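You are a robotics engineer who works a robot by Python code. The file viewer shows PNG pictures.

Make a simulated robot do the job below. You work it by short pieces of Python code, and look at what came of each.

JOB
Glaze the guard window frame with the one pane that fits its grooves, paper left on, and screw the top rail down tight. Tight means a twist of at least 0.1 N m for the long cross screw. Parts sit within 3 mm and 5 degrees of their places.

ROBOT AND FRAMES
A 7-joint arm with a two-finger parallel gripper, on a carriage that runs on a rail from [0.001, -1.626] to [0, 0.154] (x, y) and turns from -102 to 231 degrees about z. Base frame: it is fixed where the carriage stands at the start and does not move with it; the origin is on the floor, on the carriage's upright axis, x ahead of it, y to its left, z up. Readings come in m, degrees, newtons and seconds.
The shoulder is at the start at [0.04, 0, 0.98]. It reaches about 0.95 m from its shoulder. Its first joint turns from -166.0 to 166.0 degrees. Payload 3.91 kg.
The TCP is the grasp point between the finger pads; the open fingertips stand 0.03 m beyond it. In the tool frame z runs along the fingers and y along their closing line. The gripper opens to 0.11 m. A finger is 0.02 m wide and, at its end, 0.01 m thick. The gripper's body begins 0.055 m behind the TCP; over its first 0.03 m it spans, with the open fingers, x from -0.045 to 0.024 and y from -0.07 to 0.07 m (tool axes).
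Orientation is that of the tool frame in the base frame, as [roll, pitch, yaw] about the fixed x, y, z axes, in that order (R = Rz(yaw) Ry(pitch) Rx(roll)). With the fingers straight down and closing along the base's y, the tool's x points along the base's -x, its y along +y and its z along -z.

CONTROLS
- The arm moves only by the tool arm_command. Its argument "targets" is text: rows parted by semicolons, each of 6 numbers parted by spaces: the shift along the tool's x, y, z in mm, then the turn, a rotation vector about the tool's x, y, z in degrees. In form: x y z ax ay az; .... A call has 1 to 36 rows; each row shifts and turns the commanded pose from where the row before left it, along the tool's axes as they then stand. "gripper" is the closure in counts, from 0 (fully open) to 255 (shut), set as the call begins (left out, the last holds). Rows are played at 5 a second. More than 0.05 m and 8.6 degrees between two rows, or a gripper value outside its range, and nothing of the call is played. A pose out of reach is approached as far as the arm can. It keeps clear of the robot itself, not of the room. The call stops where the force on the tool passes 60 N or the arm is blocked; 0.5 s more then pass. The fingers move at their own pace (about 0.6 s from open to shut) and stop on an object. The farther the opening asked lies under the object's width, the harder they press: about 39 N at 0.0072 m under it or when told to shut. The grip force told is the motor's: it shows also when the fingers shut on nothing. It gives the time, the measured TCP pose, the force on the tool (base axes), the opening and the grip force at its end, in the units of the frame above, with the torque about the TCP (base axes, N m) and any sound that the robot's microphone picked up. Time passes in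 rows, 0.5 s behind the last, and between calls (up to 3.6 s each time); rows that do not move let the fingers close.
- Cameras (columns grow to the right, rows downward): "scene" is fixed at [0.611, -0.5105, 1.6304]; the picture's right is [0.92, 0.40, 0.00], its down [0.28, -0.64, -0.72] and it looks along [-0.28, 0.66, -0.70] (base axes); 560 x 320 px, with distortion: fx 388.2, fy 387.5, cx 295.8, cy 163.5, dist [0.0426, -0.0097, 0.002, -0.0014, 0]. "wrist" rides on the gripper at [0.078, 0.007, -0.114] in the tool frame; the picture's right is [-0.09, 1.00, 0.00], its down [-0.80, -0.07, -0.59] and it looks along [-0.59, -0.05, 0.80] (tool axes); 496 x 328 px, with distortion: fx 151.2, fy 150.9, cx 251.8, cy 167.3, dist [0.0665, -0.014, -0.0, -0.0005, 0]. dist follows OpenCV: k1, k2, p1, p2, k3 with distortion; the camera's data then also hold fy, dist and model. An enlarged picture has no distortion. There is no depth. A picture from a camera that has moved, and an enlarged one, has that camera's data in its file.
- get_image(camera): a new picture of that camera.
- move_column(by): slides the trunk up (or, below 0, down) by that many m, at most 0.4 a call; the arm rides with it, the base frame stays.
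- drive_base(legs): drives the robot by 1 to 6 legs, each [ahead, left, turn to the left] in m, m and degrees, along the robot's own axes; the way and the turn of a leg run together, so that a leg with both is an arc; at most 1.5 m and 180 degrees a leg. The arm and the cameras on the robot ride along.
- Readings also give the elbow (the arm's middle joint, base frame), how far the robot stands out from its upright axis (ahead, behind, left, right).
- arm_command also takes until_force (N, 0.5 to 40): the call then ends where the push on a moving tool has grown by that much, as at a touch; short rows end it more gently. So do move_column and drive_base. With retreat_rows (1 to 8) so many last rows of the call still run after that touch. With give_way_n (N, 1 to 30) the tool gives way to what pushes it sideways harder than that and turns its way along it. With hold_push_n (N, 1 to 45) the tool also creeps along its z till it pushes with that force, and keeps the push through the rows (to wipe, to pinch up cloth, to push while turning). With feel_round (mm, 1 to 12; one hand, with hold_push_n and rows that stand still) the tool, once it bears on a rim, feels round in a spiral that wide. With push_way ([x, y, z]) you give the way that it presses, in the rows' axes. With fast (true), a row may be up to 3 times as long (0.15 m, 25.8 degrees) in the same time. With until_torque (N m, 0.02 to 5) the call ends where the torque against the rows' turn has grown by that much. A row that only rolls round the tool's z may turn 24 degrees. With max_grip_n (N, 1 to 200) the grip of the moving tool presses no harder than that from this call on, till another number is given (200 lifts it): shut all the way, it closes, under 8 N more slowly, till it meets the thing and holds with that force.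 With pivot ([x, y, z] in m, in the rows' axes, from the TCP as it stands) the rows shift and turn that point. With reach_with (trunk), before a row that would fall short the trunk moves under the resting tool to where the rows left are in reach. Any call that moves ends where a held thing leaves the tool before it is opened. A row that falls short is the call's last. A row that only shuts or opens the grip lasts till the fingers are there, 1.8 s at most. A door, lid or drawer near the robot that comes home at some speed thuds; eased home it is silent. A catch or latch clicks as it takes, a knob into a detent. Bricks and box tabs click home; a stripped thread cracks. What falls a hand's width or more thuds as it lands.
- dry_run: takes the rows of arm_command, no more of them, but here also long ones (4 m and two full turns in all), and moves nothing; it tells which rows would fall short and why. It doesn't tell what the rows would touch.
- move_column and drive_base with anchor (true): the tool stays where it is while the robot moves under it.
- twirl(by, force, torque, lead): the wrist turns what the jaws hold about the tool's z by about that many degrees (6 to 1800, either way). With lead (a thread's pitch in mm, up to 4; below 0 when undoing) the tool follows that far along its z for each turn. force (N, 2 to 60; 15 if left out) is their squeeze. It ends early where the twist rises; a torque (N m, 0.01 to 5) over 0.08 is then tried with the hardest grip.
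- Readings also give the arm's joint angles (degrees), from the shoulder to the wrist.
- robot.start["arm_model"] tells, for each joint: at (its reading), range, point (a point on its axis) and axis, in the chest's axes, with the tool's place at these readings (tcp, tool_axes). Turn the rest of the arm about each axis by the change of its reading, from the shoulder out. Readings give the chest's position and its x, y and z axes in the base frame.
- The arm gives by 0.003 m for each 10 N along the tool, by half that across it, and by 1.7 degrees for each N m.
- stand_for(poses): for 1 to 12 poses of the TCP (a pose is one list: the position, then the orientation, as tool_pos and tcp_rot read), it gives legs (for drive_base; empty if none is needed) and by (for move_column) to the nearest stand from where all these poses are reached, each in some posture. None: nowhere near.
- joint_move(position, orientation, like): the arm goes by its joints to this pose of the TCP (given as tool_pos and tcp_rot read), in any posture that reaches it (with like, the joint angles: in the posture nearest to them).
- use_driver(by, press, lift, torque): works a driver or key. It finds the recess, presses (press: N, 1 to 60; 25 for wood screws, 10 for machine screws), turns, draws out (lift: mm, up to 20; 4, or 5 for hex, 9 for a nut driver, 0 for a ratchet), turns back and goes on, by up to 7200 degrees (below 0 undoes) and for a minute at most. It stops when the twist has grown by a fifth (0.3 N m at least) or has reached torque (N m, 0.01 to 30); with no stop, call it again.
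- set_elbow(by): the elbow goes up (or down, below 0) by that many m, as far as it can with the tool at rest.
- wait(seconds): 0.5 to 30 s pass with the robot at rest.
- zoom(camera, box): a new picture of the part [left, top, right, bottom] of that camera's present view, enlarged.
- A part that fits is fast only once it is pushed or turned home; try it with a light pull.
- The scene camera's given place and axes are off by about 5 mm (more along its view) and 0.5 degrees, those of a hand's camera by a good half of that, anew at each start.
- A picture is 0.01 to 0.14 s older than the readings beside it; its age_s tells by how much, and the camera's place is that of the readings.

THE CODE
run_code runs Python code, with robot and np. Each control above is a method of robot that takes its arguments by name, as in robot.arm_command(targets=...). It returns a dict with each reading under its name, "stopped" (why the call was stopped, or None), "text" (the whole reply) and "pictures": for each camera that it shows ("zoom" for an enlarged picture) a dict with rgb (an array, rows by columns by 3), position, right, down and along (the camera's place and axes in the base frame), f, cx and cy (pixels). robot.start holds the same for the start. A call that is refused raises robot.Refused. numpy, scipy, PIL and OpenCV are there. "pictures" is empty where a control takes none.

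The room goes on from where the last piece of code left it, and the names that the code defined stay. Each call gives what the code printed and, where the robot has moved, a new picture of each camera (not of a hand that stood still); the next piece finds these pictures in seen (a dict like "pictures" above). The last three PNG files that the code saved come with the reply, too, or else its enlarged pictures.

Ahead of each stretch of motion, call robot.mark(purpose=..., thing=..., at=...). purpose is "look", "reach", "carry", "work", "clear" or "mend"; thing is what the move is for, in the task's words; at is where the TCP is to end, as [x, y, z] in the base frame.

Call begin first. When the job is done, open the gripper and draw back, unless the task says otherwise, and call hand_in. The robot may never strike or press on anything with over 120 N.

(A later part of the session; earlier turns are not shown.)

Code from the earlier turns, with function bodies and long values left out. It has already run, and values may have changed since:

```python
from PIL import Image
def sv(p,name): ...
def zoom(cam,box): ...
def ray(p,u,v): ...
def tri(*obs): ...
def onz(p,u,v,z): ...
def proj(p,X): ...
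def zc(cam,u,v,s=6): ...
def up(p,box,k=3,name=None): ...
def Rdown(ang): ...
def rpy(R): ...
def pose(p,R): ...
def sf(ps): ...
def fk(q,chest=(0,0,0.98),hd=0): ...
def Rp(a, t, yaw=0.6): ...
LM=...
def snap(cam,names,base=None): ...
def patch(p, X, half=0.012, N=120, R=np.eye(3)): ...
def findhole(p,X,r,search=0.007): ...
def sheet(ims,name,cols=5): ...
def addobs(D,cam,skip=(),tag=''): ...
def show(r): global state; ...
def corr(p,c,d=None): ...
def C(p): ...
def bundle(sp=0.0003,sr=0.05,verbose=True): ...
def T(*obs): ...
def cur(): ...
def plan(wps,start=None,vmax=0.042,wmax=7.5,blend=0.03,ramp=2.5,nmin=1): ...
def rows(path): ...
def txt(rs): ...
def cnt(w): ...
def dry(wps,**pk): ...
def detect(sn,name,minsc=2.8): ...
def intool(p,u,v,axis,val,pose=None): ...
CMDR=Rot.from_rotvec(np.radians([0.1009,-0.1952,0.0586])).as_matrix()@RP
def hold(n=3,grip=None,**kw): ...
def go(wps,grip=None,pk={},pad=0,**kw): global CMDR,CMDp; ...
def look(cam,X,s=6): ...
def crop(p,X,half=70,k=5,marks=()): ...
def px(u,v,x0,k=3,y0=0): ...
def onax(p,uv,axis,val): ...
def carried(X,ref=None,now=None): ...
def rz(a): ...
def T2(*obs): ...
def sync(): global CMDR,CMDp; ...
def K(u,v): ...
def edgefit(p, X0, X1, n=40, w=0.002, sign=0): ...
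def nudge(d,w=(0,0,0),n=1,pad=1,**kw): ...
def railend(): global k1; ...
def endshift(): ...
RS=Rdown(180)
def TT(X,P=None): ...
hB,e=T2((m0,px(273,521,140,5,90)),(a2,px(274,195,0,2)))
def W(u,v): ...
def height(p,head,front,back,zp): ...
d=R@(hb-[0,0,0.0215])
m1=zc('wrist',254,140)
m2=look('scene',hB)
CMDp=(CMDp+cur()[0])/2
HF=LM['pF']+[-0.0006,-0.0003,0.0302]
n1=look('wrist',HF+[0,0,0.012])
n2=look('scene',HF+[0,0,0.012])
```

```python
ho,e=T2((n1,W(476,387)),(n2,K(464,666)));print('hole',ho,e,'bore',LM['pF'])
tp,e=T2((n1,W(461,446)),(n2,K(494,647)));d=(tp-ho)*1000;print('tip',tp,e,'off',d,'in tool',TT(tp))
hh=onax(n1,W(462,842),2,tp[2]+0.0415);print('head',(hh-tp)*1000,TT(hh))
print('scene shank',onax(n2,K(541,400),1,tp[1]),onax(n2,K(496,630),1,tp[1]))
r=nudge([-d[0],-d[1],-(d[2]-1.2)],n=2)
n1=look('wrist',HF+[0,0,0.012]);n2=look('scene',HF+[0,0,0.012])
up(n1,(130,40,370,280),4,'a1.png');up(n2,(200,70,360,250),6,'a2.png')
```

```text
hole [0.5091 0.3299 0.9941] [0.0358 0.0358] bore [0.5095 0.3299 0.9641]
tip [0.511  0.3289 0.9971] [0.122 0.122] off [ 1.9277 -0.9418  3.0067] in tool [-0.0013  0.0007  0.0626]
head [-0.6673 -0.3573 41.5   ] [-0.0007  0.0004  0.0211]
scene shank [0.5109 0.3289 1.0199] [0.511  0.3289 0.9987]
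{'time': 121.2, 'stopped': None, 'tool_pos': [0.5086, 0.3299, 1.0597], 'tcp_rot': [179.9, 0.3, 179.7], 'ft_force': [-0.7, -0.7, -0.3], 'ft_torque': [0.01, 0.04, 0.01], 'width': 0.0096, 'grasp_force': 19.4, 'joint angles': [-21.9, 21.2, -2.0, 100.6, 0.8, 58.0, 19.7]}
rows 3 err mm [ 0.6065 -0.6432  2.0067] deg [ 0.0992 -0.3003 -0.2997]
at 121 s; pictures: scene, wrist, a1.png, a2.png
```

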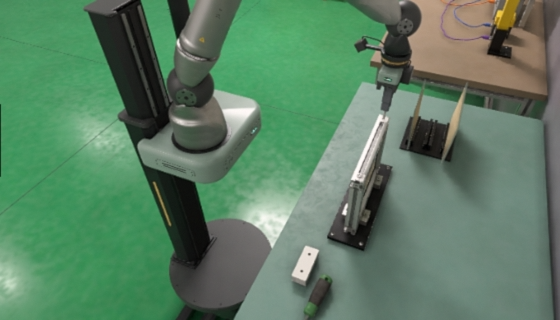

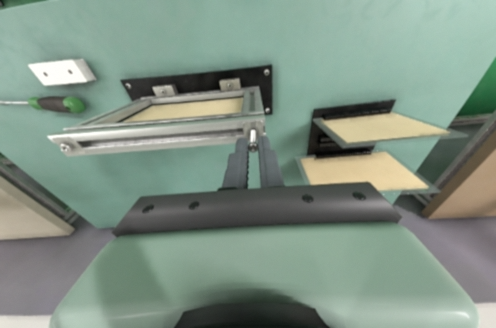

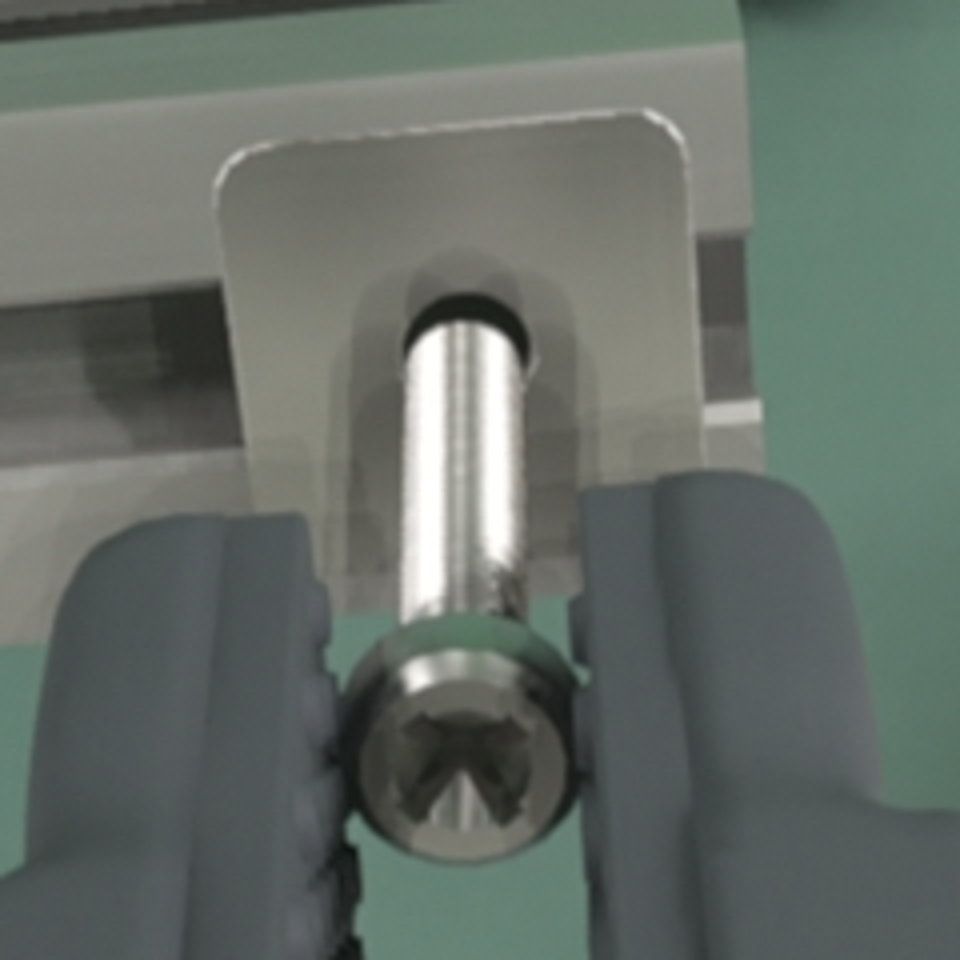

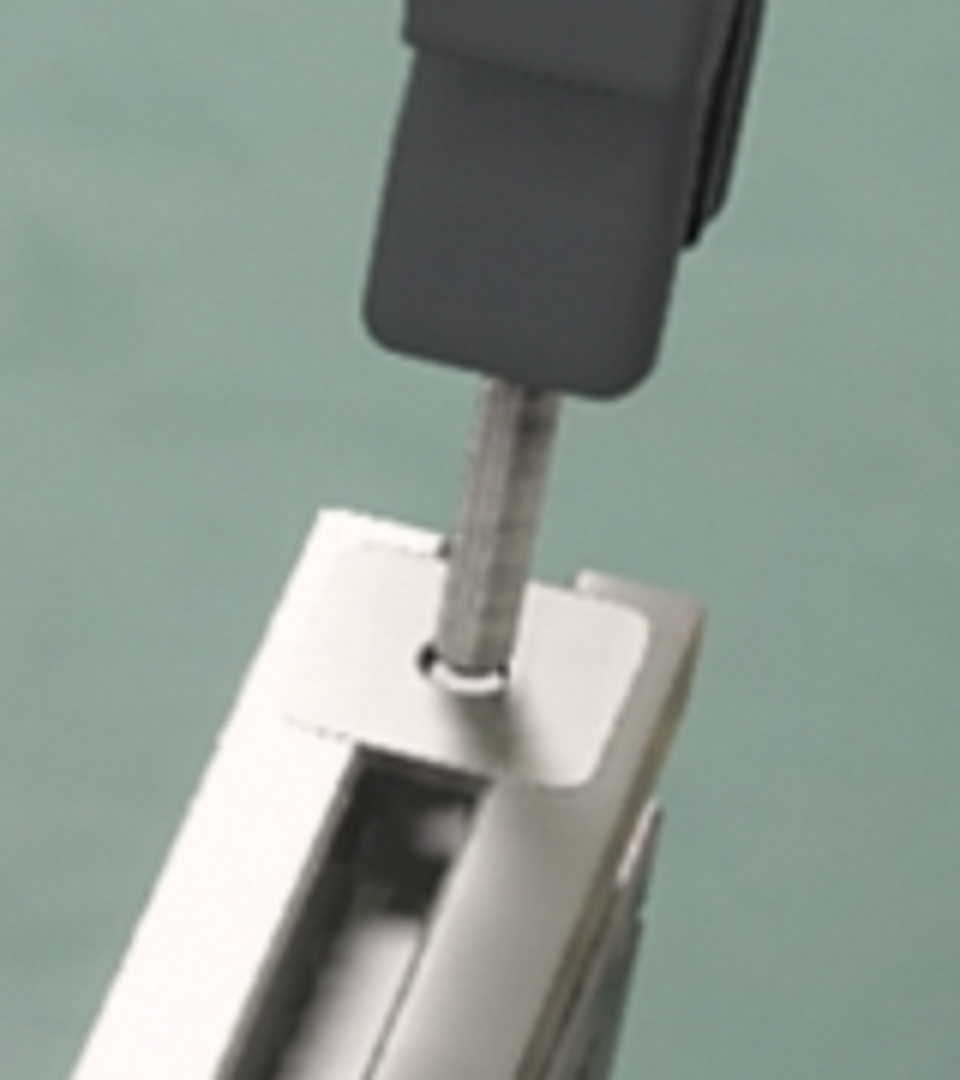

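```python
ho,e=T2((n1,W(467,349)),(n2,K(464,666)));tp,e=T2((n1,W(464,371)),(n2,K(475,650)));d=(tp-ho)*1000;print('off',d)
p1=CMDp+np.array([-(d[0]-0.2),-d[1],-0.6])/1000
r=go([(p1,CMDR),(p1+[0.0002,0,-0.037],CMDR)],pk=dict(vmax=0.003,ramp=3,blend=0.0003),until_force=3)
n1=look('wrist',HF+[0,0,0.006]);n2=look('scene',HF+[0,0,0.012])
up(n1,(130,40,370,280),4,'a1.png');up(n2,(200,70,360,250),6,'a2.png')
```

```text
off [ 0.5116 -0.1751  1.7438]
{'time': 124.7, 'stopped': "stopped in row 15: the force on the tool changed by as much as was asked; the commanded pose now lies on the row's line, as far along as the tool got", 'tool_pos': [0.5079, 0.3296, 1.0255], 'tcp_rot': [180.0, 0.3, 179.7], 'ft_force': [-0.8, -0.2, -0.2], 'ft_torque': [-0.04, 0.01, -0.02], 'width': 0.0096, 'grasp_force': 19.1, 'joint angles': [-23.2, 23.5, -3.6, 103.0, 1.7, 53.3, 19.1]}
time: 124.7
tool_pos: [0.5079, 0.3296, 1.0255]
tcp_rot: [180.0, 0.3, 179.7]
ft_force: [-0.8, -0.2, -0.2]
ft_torque: [-0.04, 0.01, -0.02]
width: 0.0096
grasp_force: 19.1
joint angles: [-23.2, 23.5, -3.6, 103.0, 1.7, 53.3, 19.1]
elbow: [0.2108, 0.2307, 1.4127]
joints allow a turn about the tool's z of: [200.0, -240.0]
trunk travel left (down, up): [-0.525, 0.065]
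robot x, y, heading: [-0.0012, 0.1588, -0.1]
stands out: [0.562, 0.209, 0.269, 1.994]
chest position: [0.0004, 0.1569, 1.0809]
chest axes: [[1.0, -0.0018, 0.0], [0.0018, 1.0, 0.0], [0.0, 0.0, 1.0]]
stopped in row 15: the force on the tool changed by as much as was asked; the commanded pose now lies on the row's line, as far along as the tool got
rows 16 err mm [ 0.0181 -1.1183  5.4067] deg [-0.0008 -0.3    -0.3   ]
at 125 s; pictures: scene, wrist, a1.png, a2.png
```

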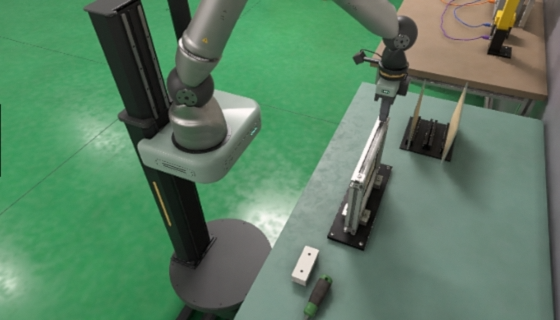

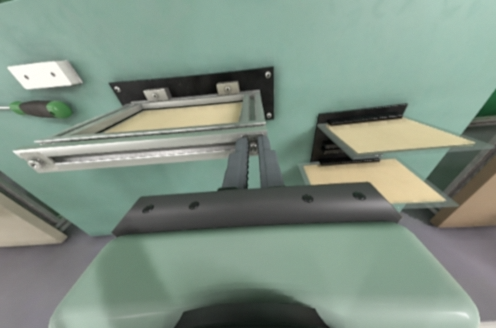

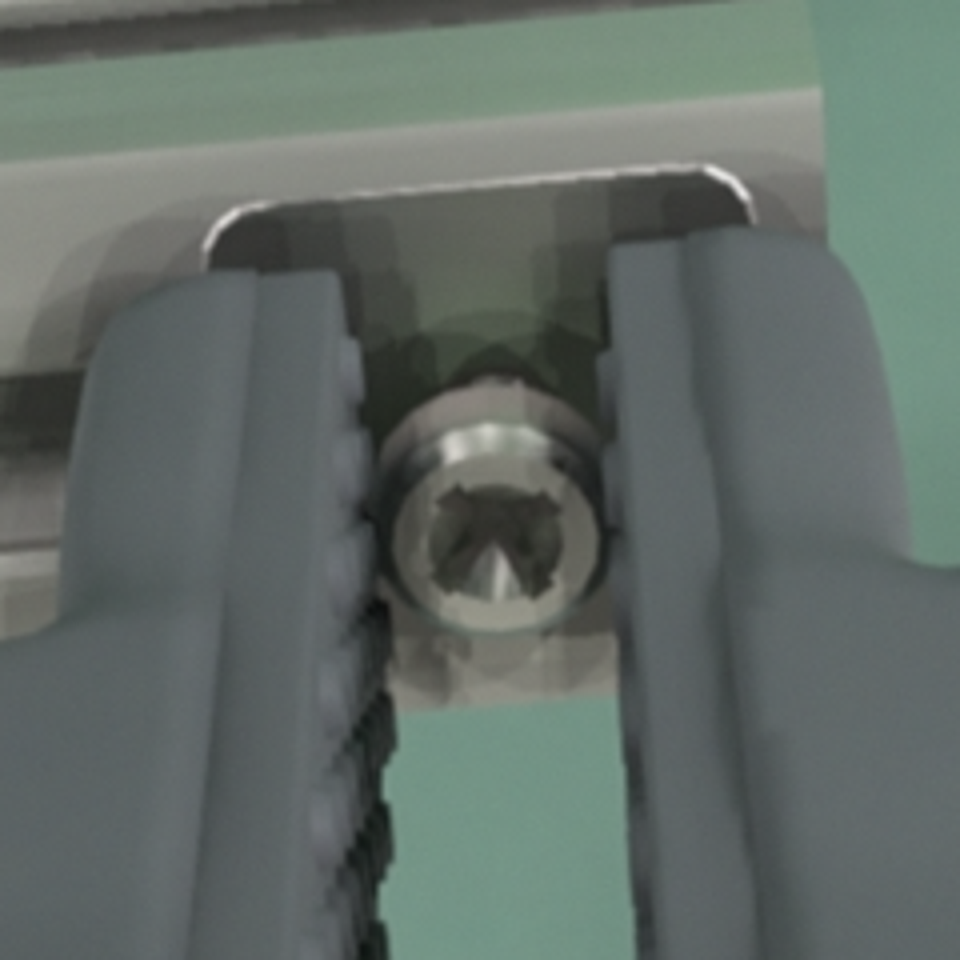

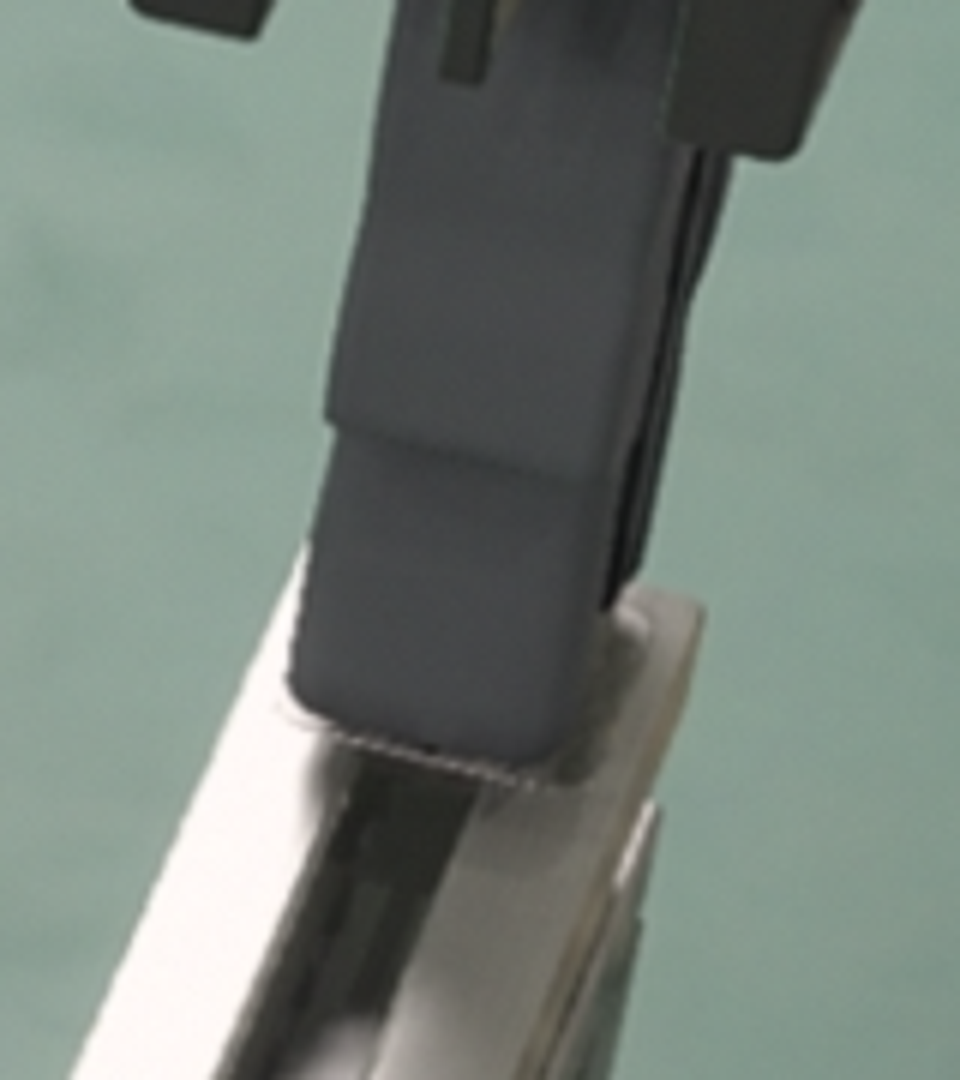

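```python
print(height(n1,(496,543),(460,120),(505,703),0.0307))
robot.mark(purpose='work',thing='the second screw: screw it down tight',at=[0.509,0.3297,1.023])
r=robot.arm_command(targets='0 0 0 0 0 0; 0 0 0 0 0 0; 0 0 -2 0 0 0',gripper=cnt(0.018));show(r)
r=robot.twirl(by=1260,force=15,lead=0.65);print(r['text']);state=r;sync()
n1=look('wrist',HF+[0,0,0.006]);n2=look('scene',HF+[0,0,0.012])
up(n1,(130,40,370,280),4,'a1.png');up(n2,(200,70,360,250),6,'a2.png')
```

```text
('rail w', np.float64(29.1), 'centre x', np.float64(-1.0), 'head top over rail', np.float64(10.34), array([-0.001 ,  0.001 ,  0.0204]))
{'time': 125.8, 'stopped': None, 'tool_pos': [0.509, 0.3309, 1.0282], 'tcp_rot': [180.0, 0.3, 179.7], 'ft_force': [0.0, -0.3, -0.3], 'ft_torque': [-0.01, 0.01, 0.02], 'width': 0.0182, 'grasp_force': 0.1, 'joint angles': [-23.3, 23.4, -3.6, 102.9, 1.6, 53.5, 19.2]}
time: 189.7
tool_pos: [0.5096, 0.3296, 1.0256]
tcp_rot: [-179.0, 0.5, -0.6]
ft_force: [-0.5, 0.7, -0.1]
mean force: [-0.04, -0.09, 0.15]
ft_torque: [0.02, 0.0, 0.0]
width: 0.0173
grasp_force: 0.1
joint angles: [-61.3, 35.4, -56.6, 102.4, 34.6, 61.5, 172.3]
elbow: [0.1814, 0.3469, 1.38]
trunk travel left (down, up): [-0.525, 0.065]
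robot x, y, heading: [-0.0012, 0.1588, -0.1]
stands out: [0.614, 0.209, 0.269, 1.994]
chest position: [0.0004, 0.1569, 1.0807]
chest axes: [[1.0, -0.0019, 0.0], [0.0019, 1.0, 0.0], [0.0, 0.0, 1.0]]
fingers rolled: 1260.0
strokes: 8
at 190 s; pictures: scene, wrist, a1.png, a2.png
```

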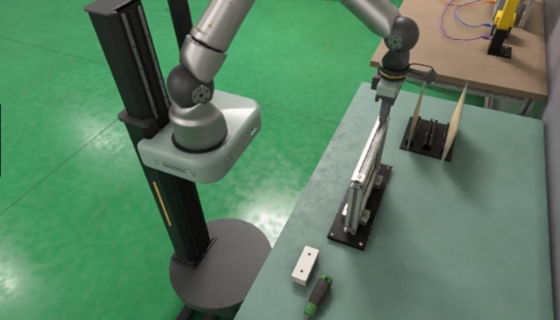

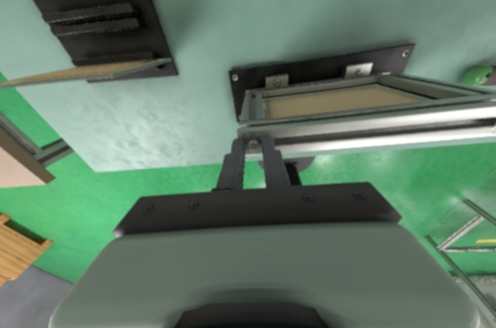

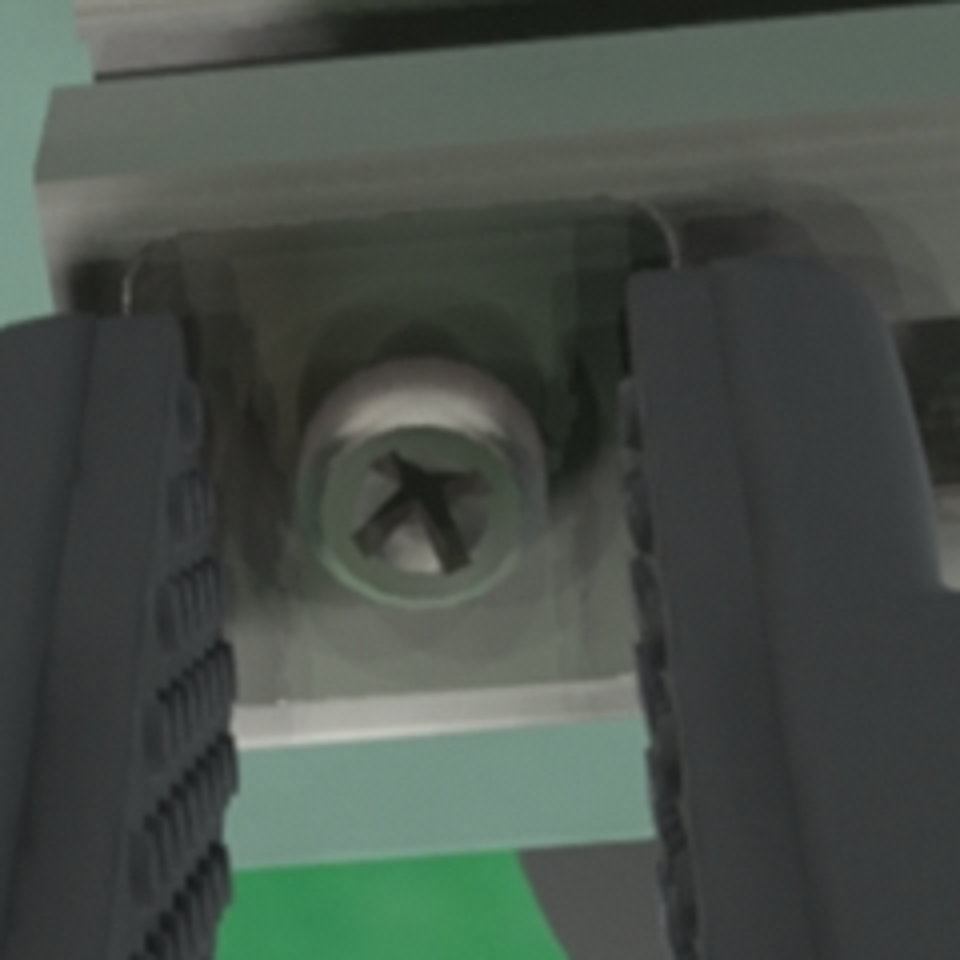

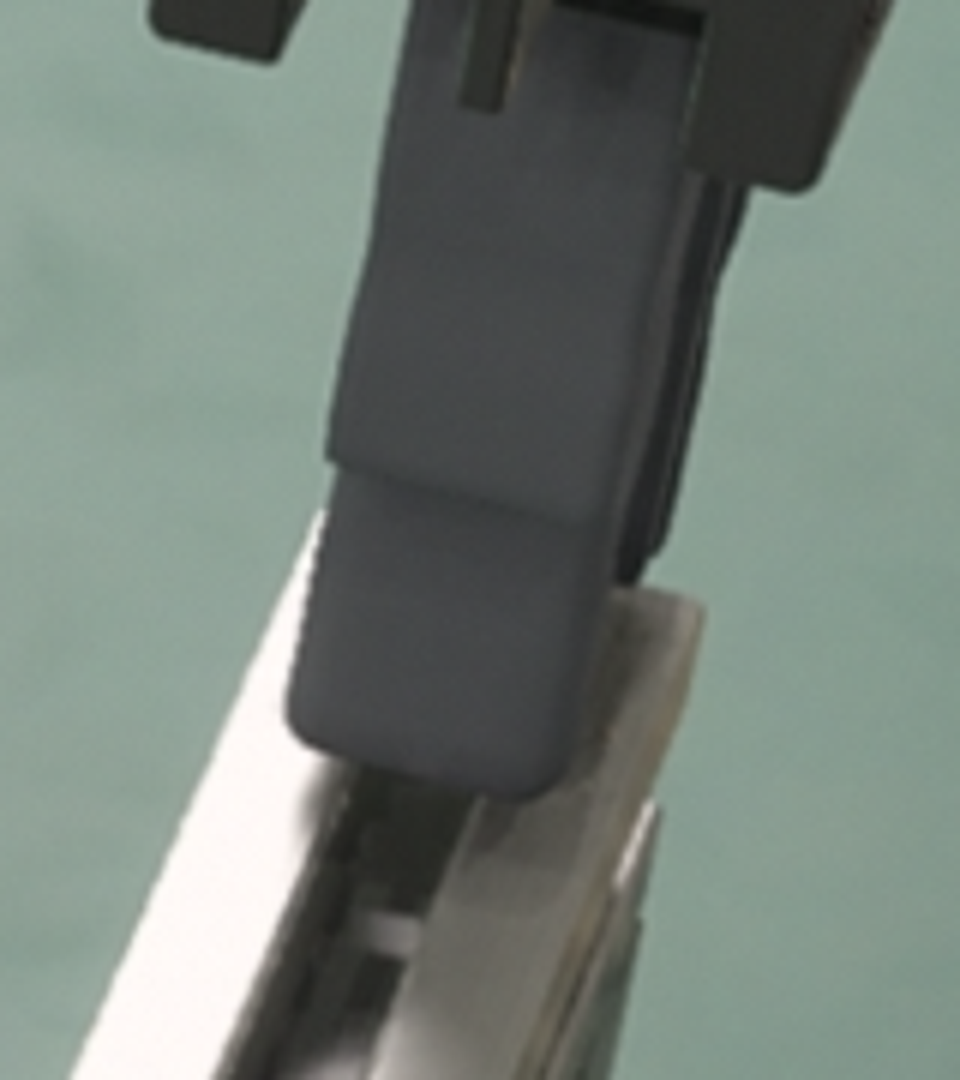

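```python
print(height(n1,(421,515),(400,149),(440,732),0.0307))
r=robot.arm_command(targets='; '.join(f'0 0 0 0 0 {-a}' for a in (12,22,23,23,23,23,23,20,11)));show(r)
r=robot.arm_command(targets='; '.join(['0 0 0.8 0 0 0']*7+['0 0 -0.4 0 0 0']),until_force=2.5,retreat_rows=1);print(r['text']);state=r;sync()
n1=look('wrist',HF+[0,0,0.006]);n2=look('scene',HF+[0,0,0.012])
up(n1,(130,40,370,280),4,'a1.png');up(n2,(200,70,360,250),6,'a2.png')
```

```text
('rail w', np.float64(29.2), 'centre x', np.float64(-1.7), 'head top over rail', np.float64(5.36), array([-0.0017, -0.0019,  0.0253]))
{'time': 192.0, 'stopped': None, 'tool_pos': [0.5108, 0.3302, 1.0245], 'tcp_rot': [179.2, -0.7, 179.9], 'ft_force': [-0.6, 0.0, -1.2], 'ft_torque': [-0.01, 0.0, 0.0], 'width': 0.0173, 'grasp_force': 0.0, 'joint angles': [-32.8, 24.8, -16.5, 102.3, 9.6, 54.5, 12.2]}
time: 194.0
tool_pos: [0.5109, 0.3296, 1.0223]
tcp_rot: [179.2, -0.6, 179.4]
ft_force: [-0.4, -0.2, 0.5]
ft_torque: [-0.03, 0.01, -0.01]
width: 0.0173
grasp_force: 0.0
joint angles: [-32.8, 25.1, -16.5, 102.3, 9.7, 54.3, 12.4]
elbow: [0.2071, 0.2525, 1.4133]
joints allow a turn about the tool's z of: [200.0, -240.0]
a touch in row 6; it went on from row 8
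trunk travel left (down, up): [-0.526, 0.064]
robot x, y, heading: [-0.0012, 0.1588, -0.1]
stands out: [0.564, 0.209, 0.269, 1.994]
chest position: [-0.0002, 0.1574, 1.082]
chest axes: [[1.0, -0.0019, 0.0], [0.0019, 1.0, 0.0], [0.0, 0.0, 1.0]]
at 194 s; pictures: scene, wrist, a1.png, a2.png
```

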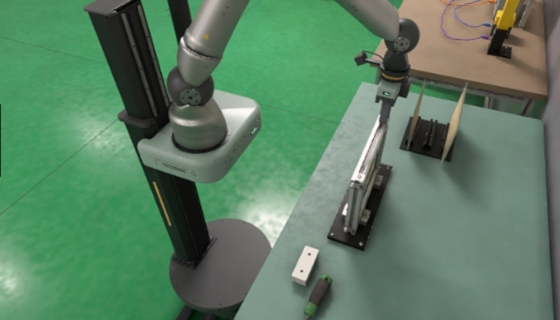

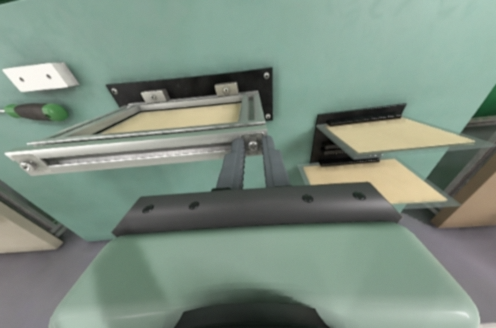

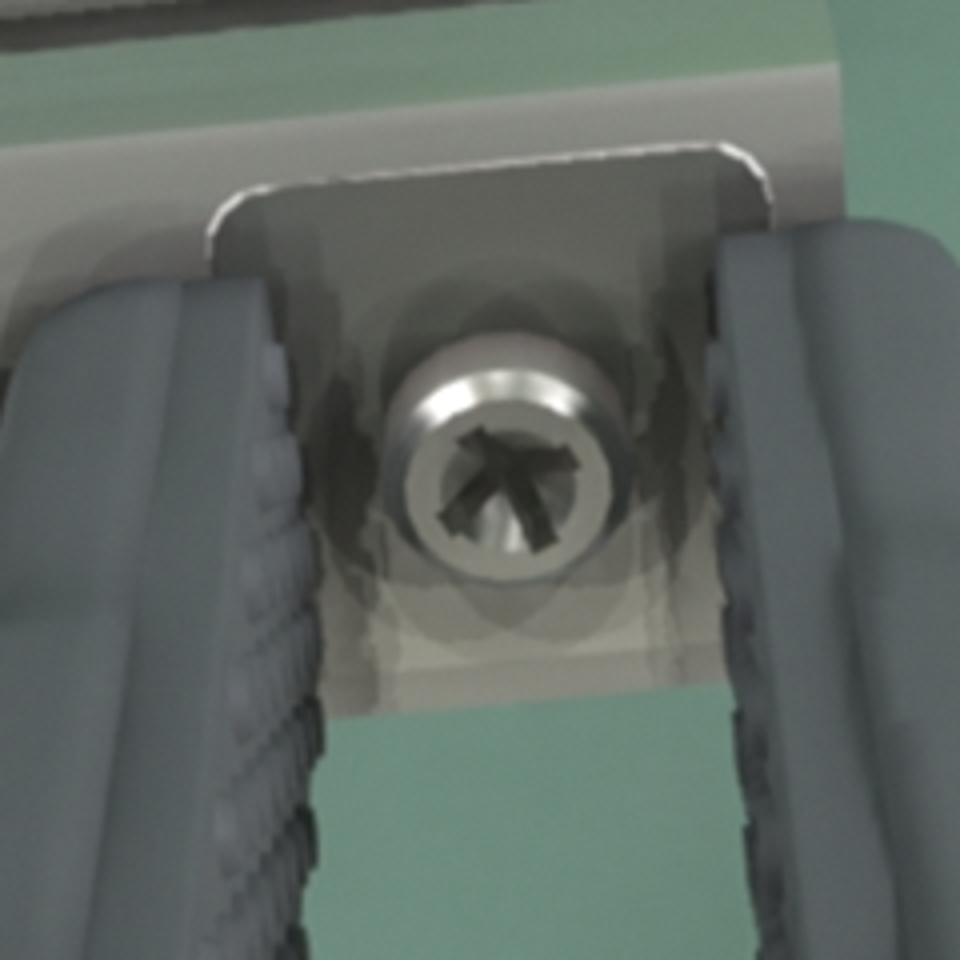

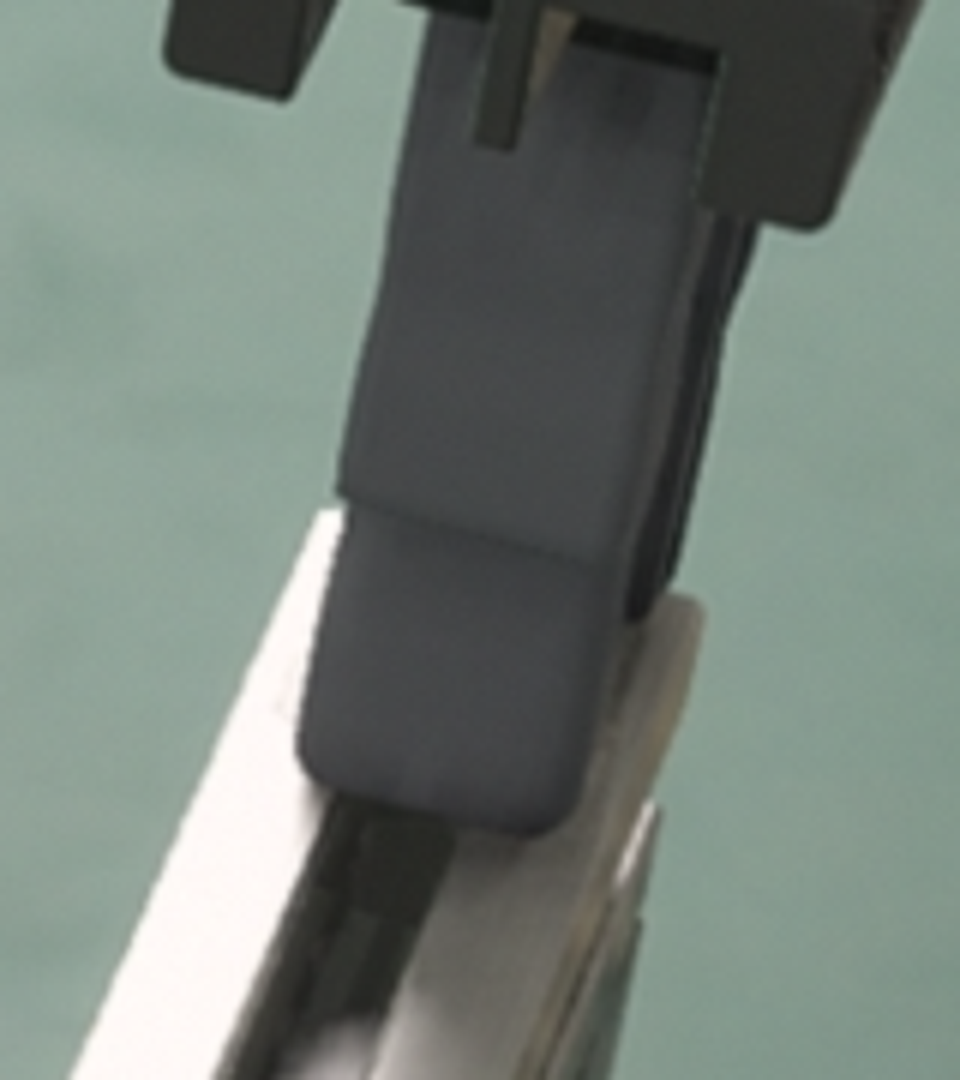

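```python
print(height(n1,(508,490),(460,102),(520,700),0.0285))
P,R=cur()
print('finger left',onax(n2,K(297,750),1,P[1]-0.018),'right',onax(n2,K(596,740),1,P[1]-0.010))
tip=P+R[:,2]*0.028;Pn=tip+[-0.0007,0.0002,0.0002]-RS[:,2]*0.028
r=go([(Pn,RS)],pk=dict(ramp=0.01),pad=1,max_grip_n=200)
r=robot.twirl(by=900,force=15,torque=0.25,lead=0.1);print(r['text']);state=r;sync()
n1=look('wrist',HF+[0,0,0.006]);n2=look('scene',HF+[0,0,0.012])
up(n1,(130,40,370,280),4,'a1.png');up(n2,(200,70,360,250),6,'a2.png')
```

```text
('rail w', np.float64(29.3), 'centre x', np.float64(1.5), 'head top over rail', np.float64(6.54), array([0.0015, 0.0011, 0.022 ]))
finger left [0.5006 0.3116 0.9969] right [0.5208 0.3196 0.9982]
{'time': 194.7, 'stopped': None, 'tool_pos': [0.5093, 0.3291, 1.0223], 'tcp_rot': [180.0, 0.4, 180.0], 'ft_force': [0.0, 0.2, 0.5], 'ft_torque': [0.0, 0.02, 0.03], 'width': 0.0173, 'grasp_force': 0.0, 'joint angles': [-33.5, 24.7, -16.8, 102.9, 8.6, 53.4, 13.0]}
rows 2 err mm [-0.6109 -1.094  -0.2043] deg [ 0.  -0.4  0. ]
time: 239.3
tool_pos: [0.5102, 0.3297, 1.023]
tcp_rot: [179.9, -0.1, -0.7]
ft_force: [-0.2, 0.9, 0.4]
mean force: [0.3, 0.21, -0.01]
ft_torque: [0.0, 0.01, 0.04]
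width: 0.0175
grasp_force: 0.1
joint angles: [-62.3, 36.1, -57.5, 102.6, 34.6, 60.9, 172.6]
elbow: [0.1796, 0.3538, 1.3762]
trunk travel left (down, up): [-0.526, 0.064]
robot x, y, heading: [-0.0012, 0.1588, -0.1]
stands out: [0.613, 0.209, 0.27, 1.994]
chest position: [-0.0001, 0.1574, 1.0821]
chest axes: [[1.0, -0.0019, 0.0], [0.0019, 1.0, 0.0], [0.0, 0.0, 1.0]]
fingers rolled: 900.0
strokes: 6
at 239 s; pictures: scene, wrist, a1.png, a2.png
```

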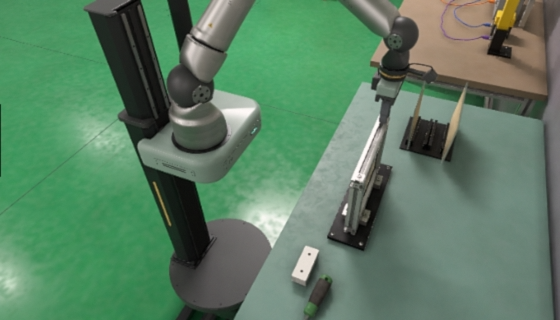

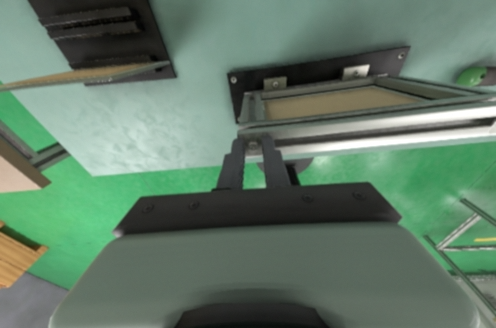

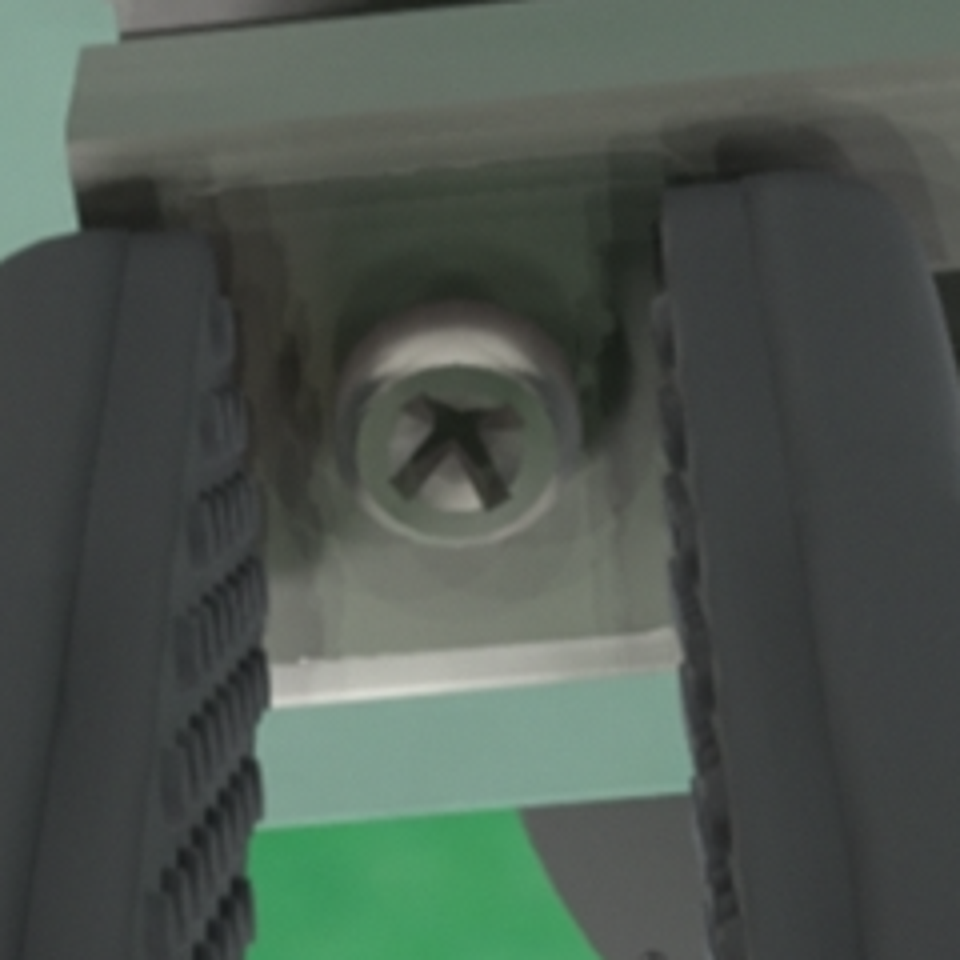

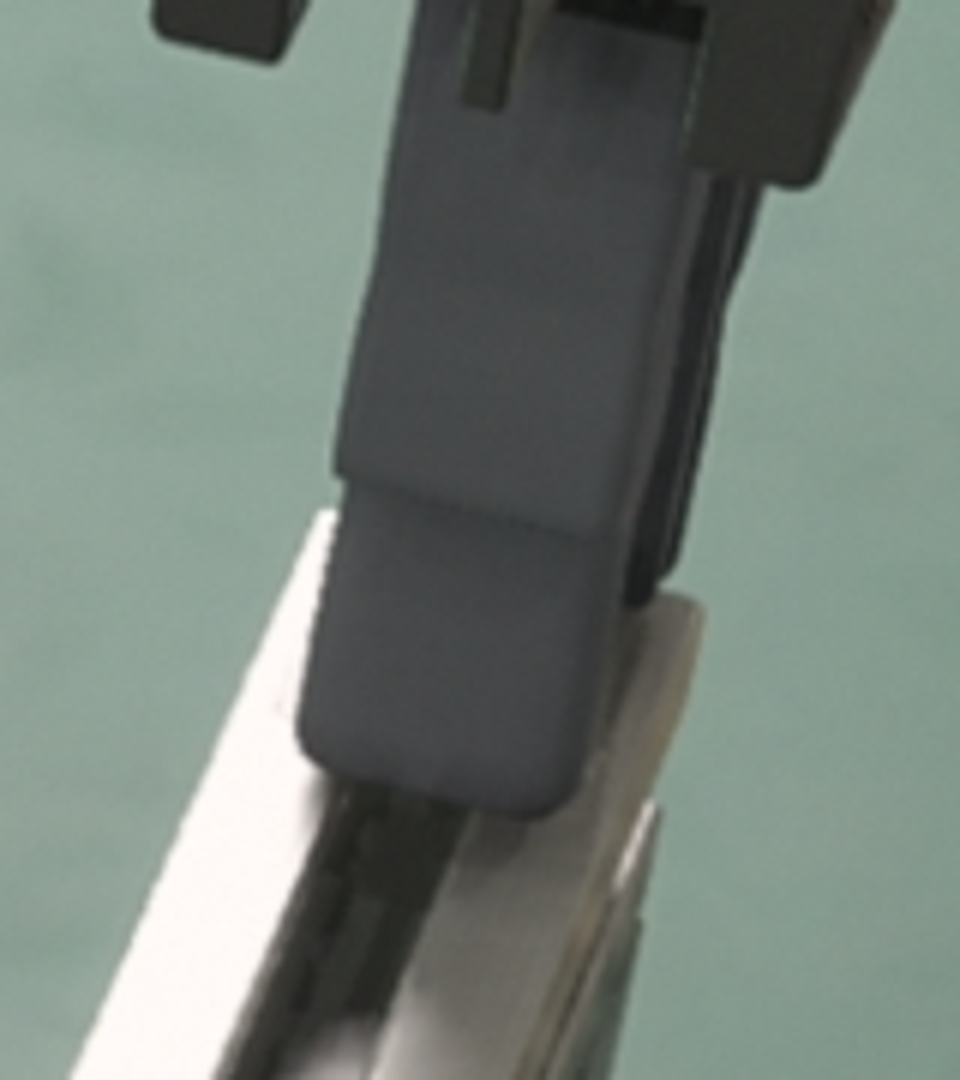

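```python
print({k:v for k,v in r.items() if k not in ('pictures','text')})
print(height(n1,(457,455),(430,104),(480,690),0.0287))
im=up(n1,(200,100,290,190),10);a=np.asarray(im).astype(float);a=np.clip((a-30)*2.0,0,255);Image.fromarray(a.astype('uint8')).save('a1.png')
```

```text
{'stopped': None, 'time': 239.3, 'tool_pos': [0.5102, 0.3297, 1.023], 'tcp_rot': [179.9, -0.1, -0.7], 'ft_force': [-0.2, 0.9, 0.4], 'mean force': [0.3, 0.21, -0.01], 'ft_torque': [0.0, 0.01, 0.04], 'width': 0.0175, 'grasp_force': 0.1, 'joint angles': [-62.3, 36.1, -57.5, 102.6, 34.6, 60.9, 172.6], 'elbow': [0.1796, 0.3538, 1.3762], 'trunk travel left (down, up)': [-0.526, 0.064], 'robot x, y, heading': [-0.0012, 0.1588, -0.1], 'stands out': [0.613, 0.209, 0.27, 1.994], 'chest position': [-0.0001, 0.1574, 1.0821], 'chest axes': [[1.0, -0.0019, 0.0], [0.0019, 1.0, 0.0], [0.0, 0.0, 1.0]], 'fingers rolled': 900.0, 'strokes': 6}
('rail w', np.float64(29.6), 'centre x', np.float64(-0.9), 'head top over rail', np.float64(3.8), array([-0.0009, -0.0006,  0.0249]))
at 239 s; pictures: a1.png
```

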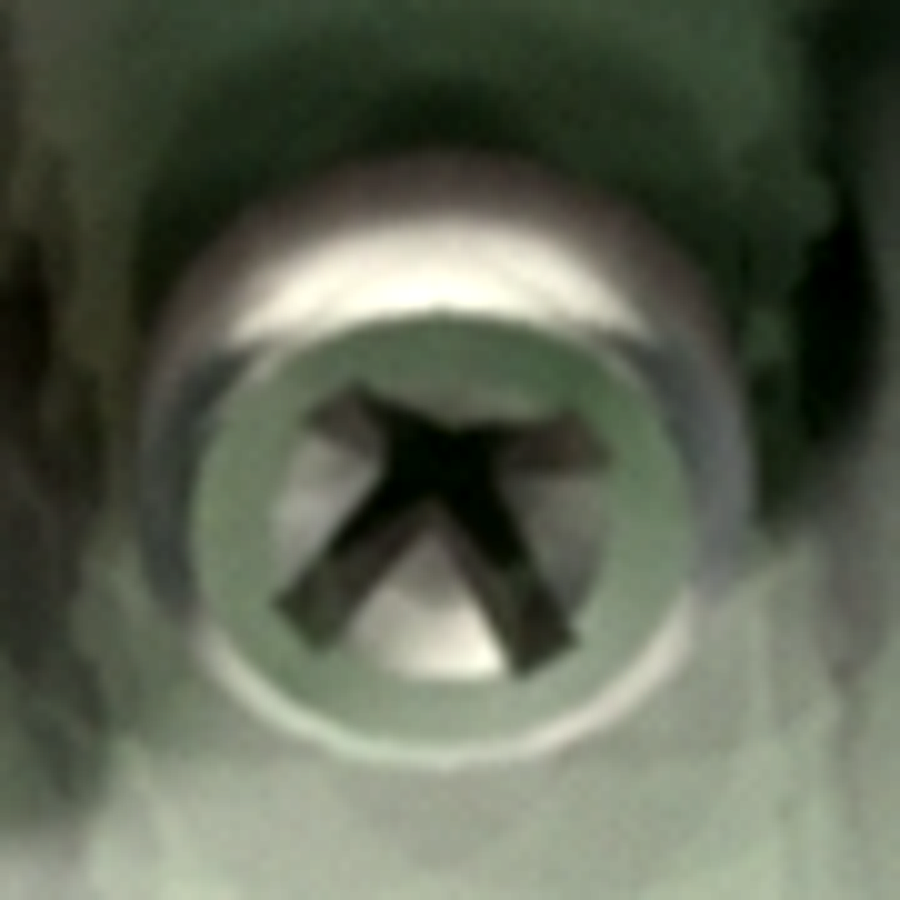

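```python
r=robot.arm_command(targets='; '.join(f'0 0 0 0 0 {-a}' for a in (10,20,20,20,20)));show(r)
r=robot.arm_command(targets='0 0 0 0 0 0; 0 0 0 0 0 0; 0 0 0 0 0 0',gripper=255,max_grip_n=200);show(r)
n0=look('wrist',HF+[0,0,0.006]);up(n0,(130,40,370,280),4,'a1.png')
r=robot.arm_command(targets='; '.join(['0 0 0 0 0 3']*15),until_torque=0.25);print(r['text']);state=r;sync()
n1=look('wrist',HF+[0,0,0.006]);up(n1,(130,40,370,280),4,'a2.png')
```

```text
{'time': 240.8, 'stopped': None, 'tool_pos': [0.5104, 0.3307, 1.0237], 'tcp_rot': [-179.9, 0.0, 89.5], 'ft_force': [-0.2, -0.2, 0.9], 'ft_torque': [-0.02, -0.03, 0.01], 'width': 0.0175, 'grasp_force': 0.0, 'joint angles': [-49.5, 28.6, -38.1, 102.5, 21.0, 56.2, 93.3]}
{'time': 241.7, 'stopped': None, 'tool_pos': [0.51, 0.3304, 1.0238], 'tcp_rot': [-179.7, -0.1, 89.6], 'ft_force': [-2.8, 1.3, -0.4], 'ft_torque': [0.04, 0.02, 0.02], 'width': 0.009, 'grasp_force': 39.0, 'joint angles': [-49.4, 28.6, -38.1, 102.5, 21.0, 56.3, 93.2]}
time: 245.6
tool_pos: [0.5098, 0.3295, 1.0231]
tcp_rot: [-179.8, 0.6, 44.5]
ft_force: [-5.5, -3.5, -0.5]
ft_torque: [-0.1, 0.12, 0.02]
width: 0.0088
grasp_force: 39.3
joint angles: [-56.3, 31.9, -47.9, 102.3, 27.1, 58.6, 133.3]
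elbow: [0.1861, 0.3239, 1.3912]
joints allow a turn about the tool's z of: [70.0, -360.0]
trunk travel left (down, up): [-0.526, 0.064]
robot x, y, heading: [-0.0012, 0.1588, -0.1]
stands out: [0.596, 0.209, 0.268, 1.994]
chest position: [-0.0004, 0.1571, 1.0818]
chest axes: [[1.0, -0.0019, 0.0002], [0.0019, 1.0, 0.0002], [-0.0002, -0.0002, 1.0]]
at 246 s; pictures: scene, wrist, a1.png, a2.png
```

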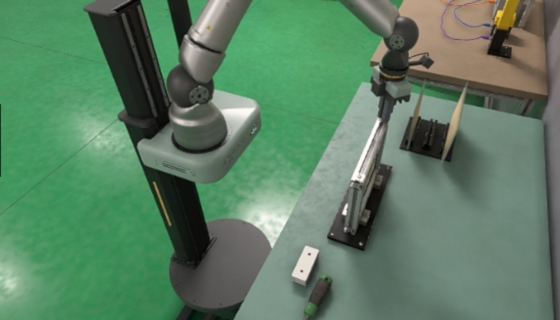

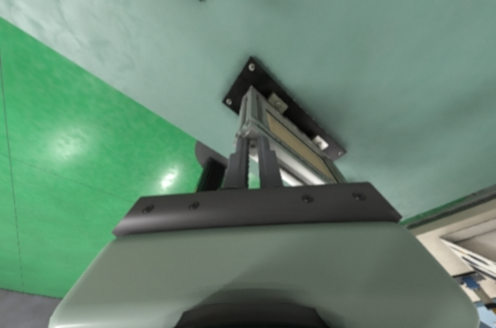

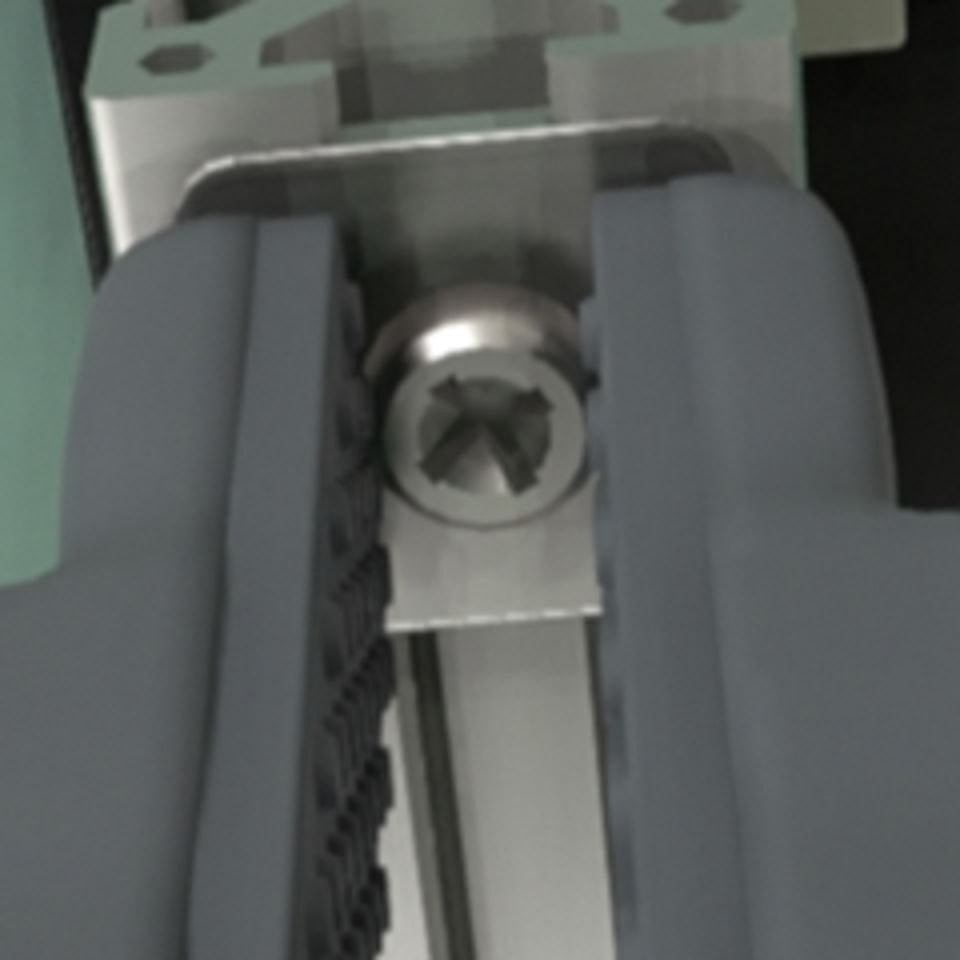

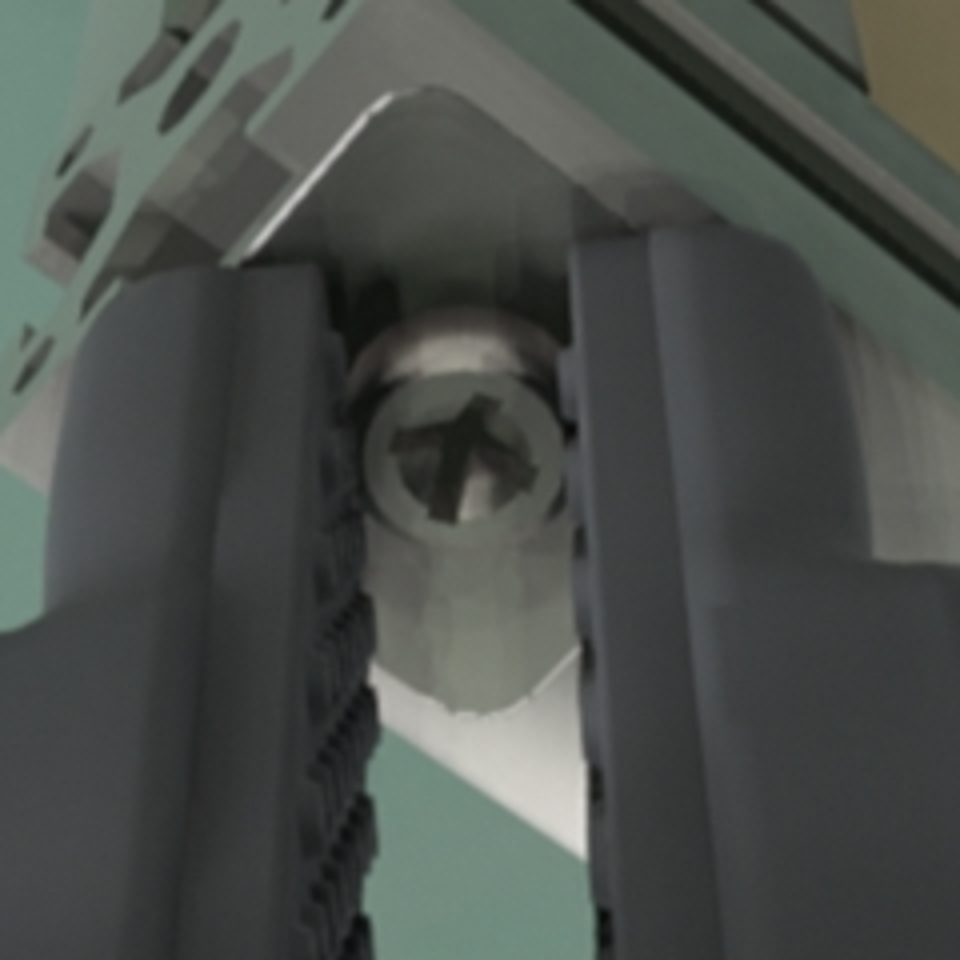

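```python
r=robot.arm_command(targets='; '.join(['0 0 0 0 0 3']*6),until_torque=0.15);print(r['text']);state=r;sync()
n1=look('wrist',HF+[0,0,0.006]);up(n1,(130,40,370,280),4,'a2.png')
```

```text
time: 247.8
tool_pos: [0.5101, 0.3295, 1.0231]
tcp_rot: [-179.7, 0.2, 26.5]
ft_force: [-3.2, -1.1, 0.5]
ft_torque: [-0.04, 0.04, 0.03]
width: 0.0091
grasp_force: 39.0
joint angles: [-59.3, 34.0, -52.9, 102.4, 31.4, 59.8, 147.8]
elbow: [0.1833, 0.3392, 1.3839]
joints allow a turn about the tool's z of: [50.0, -360.0]
trunk travel left (down, up): [-0.526, 0.064]
robot x, y, heading: [-0.0012, 0.1588, -0.1]
stands out: [0.609, 0.209, 0.268, 1.994]
chest position: [-0.0004, 0.1573, 1.0822]
chest axes: [[1.0, -0.0019, 0.0003], [0.0019, 1.0, 0.0001], [-0.0003, -0.0001, 1.0]]
at 248 s; pictures: scene, wrist, a2.png
```

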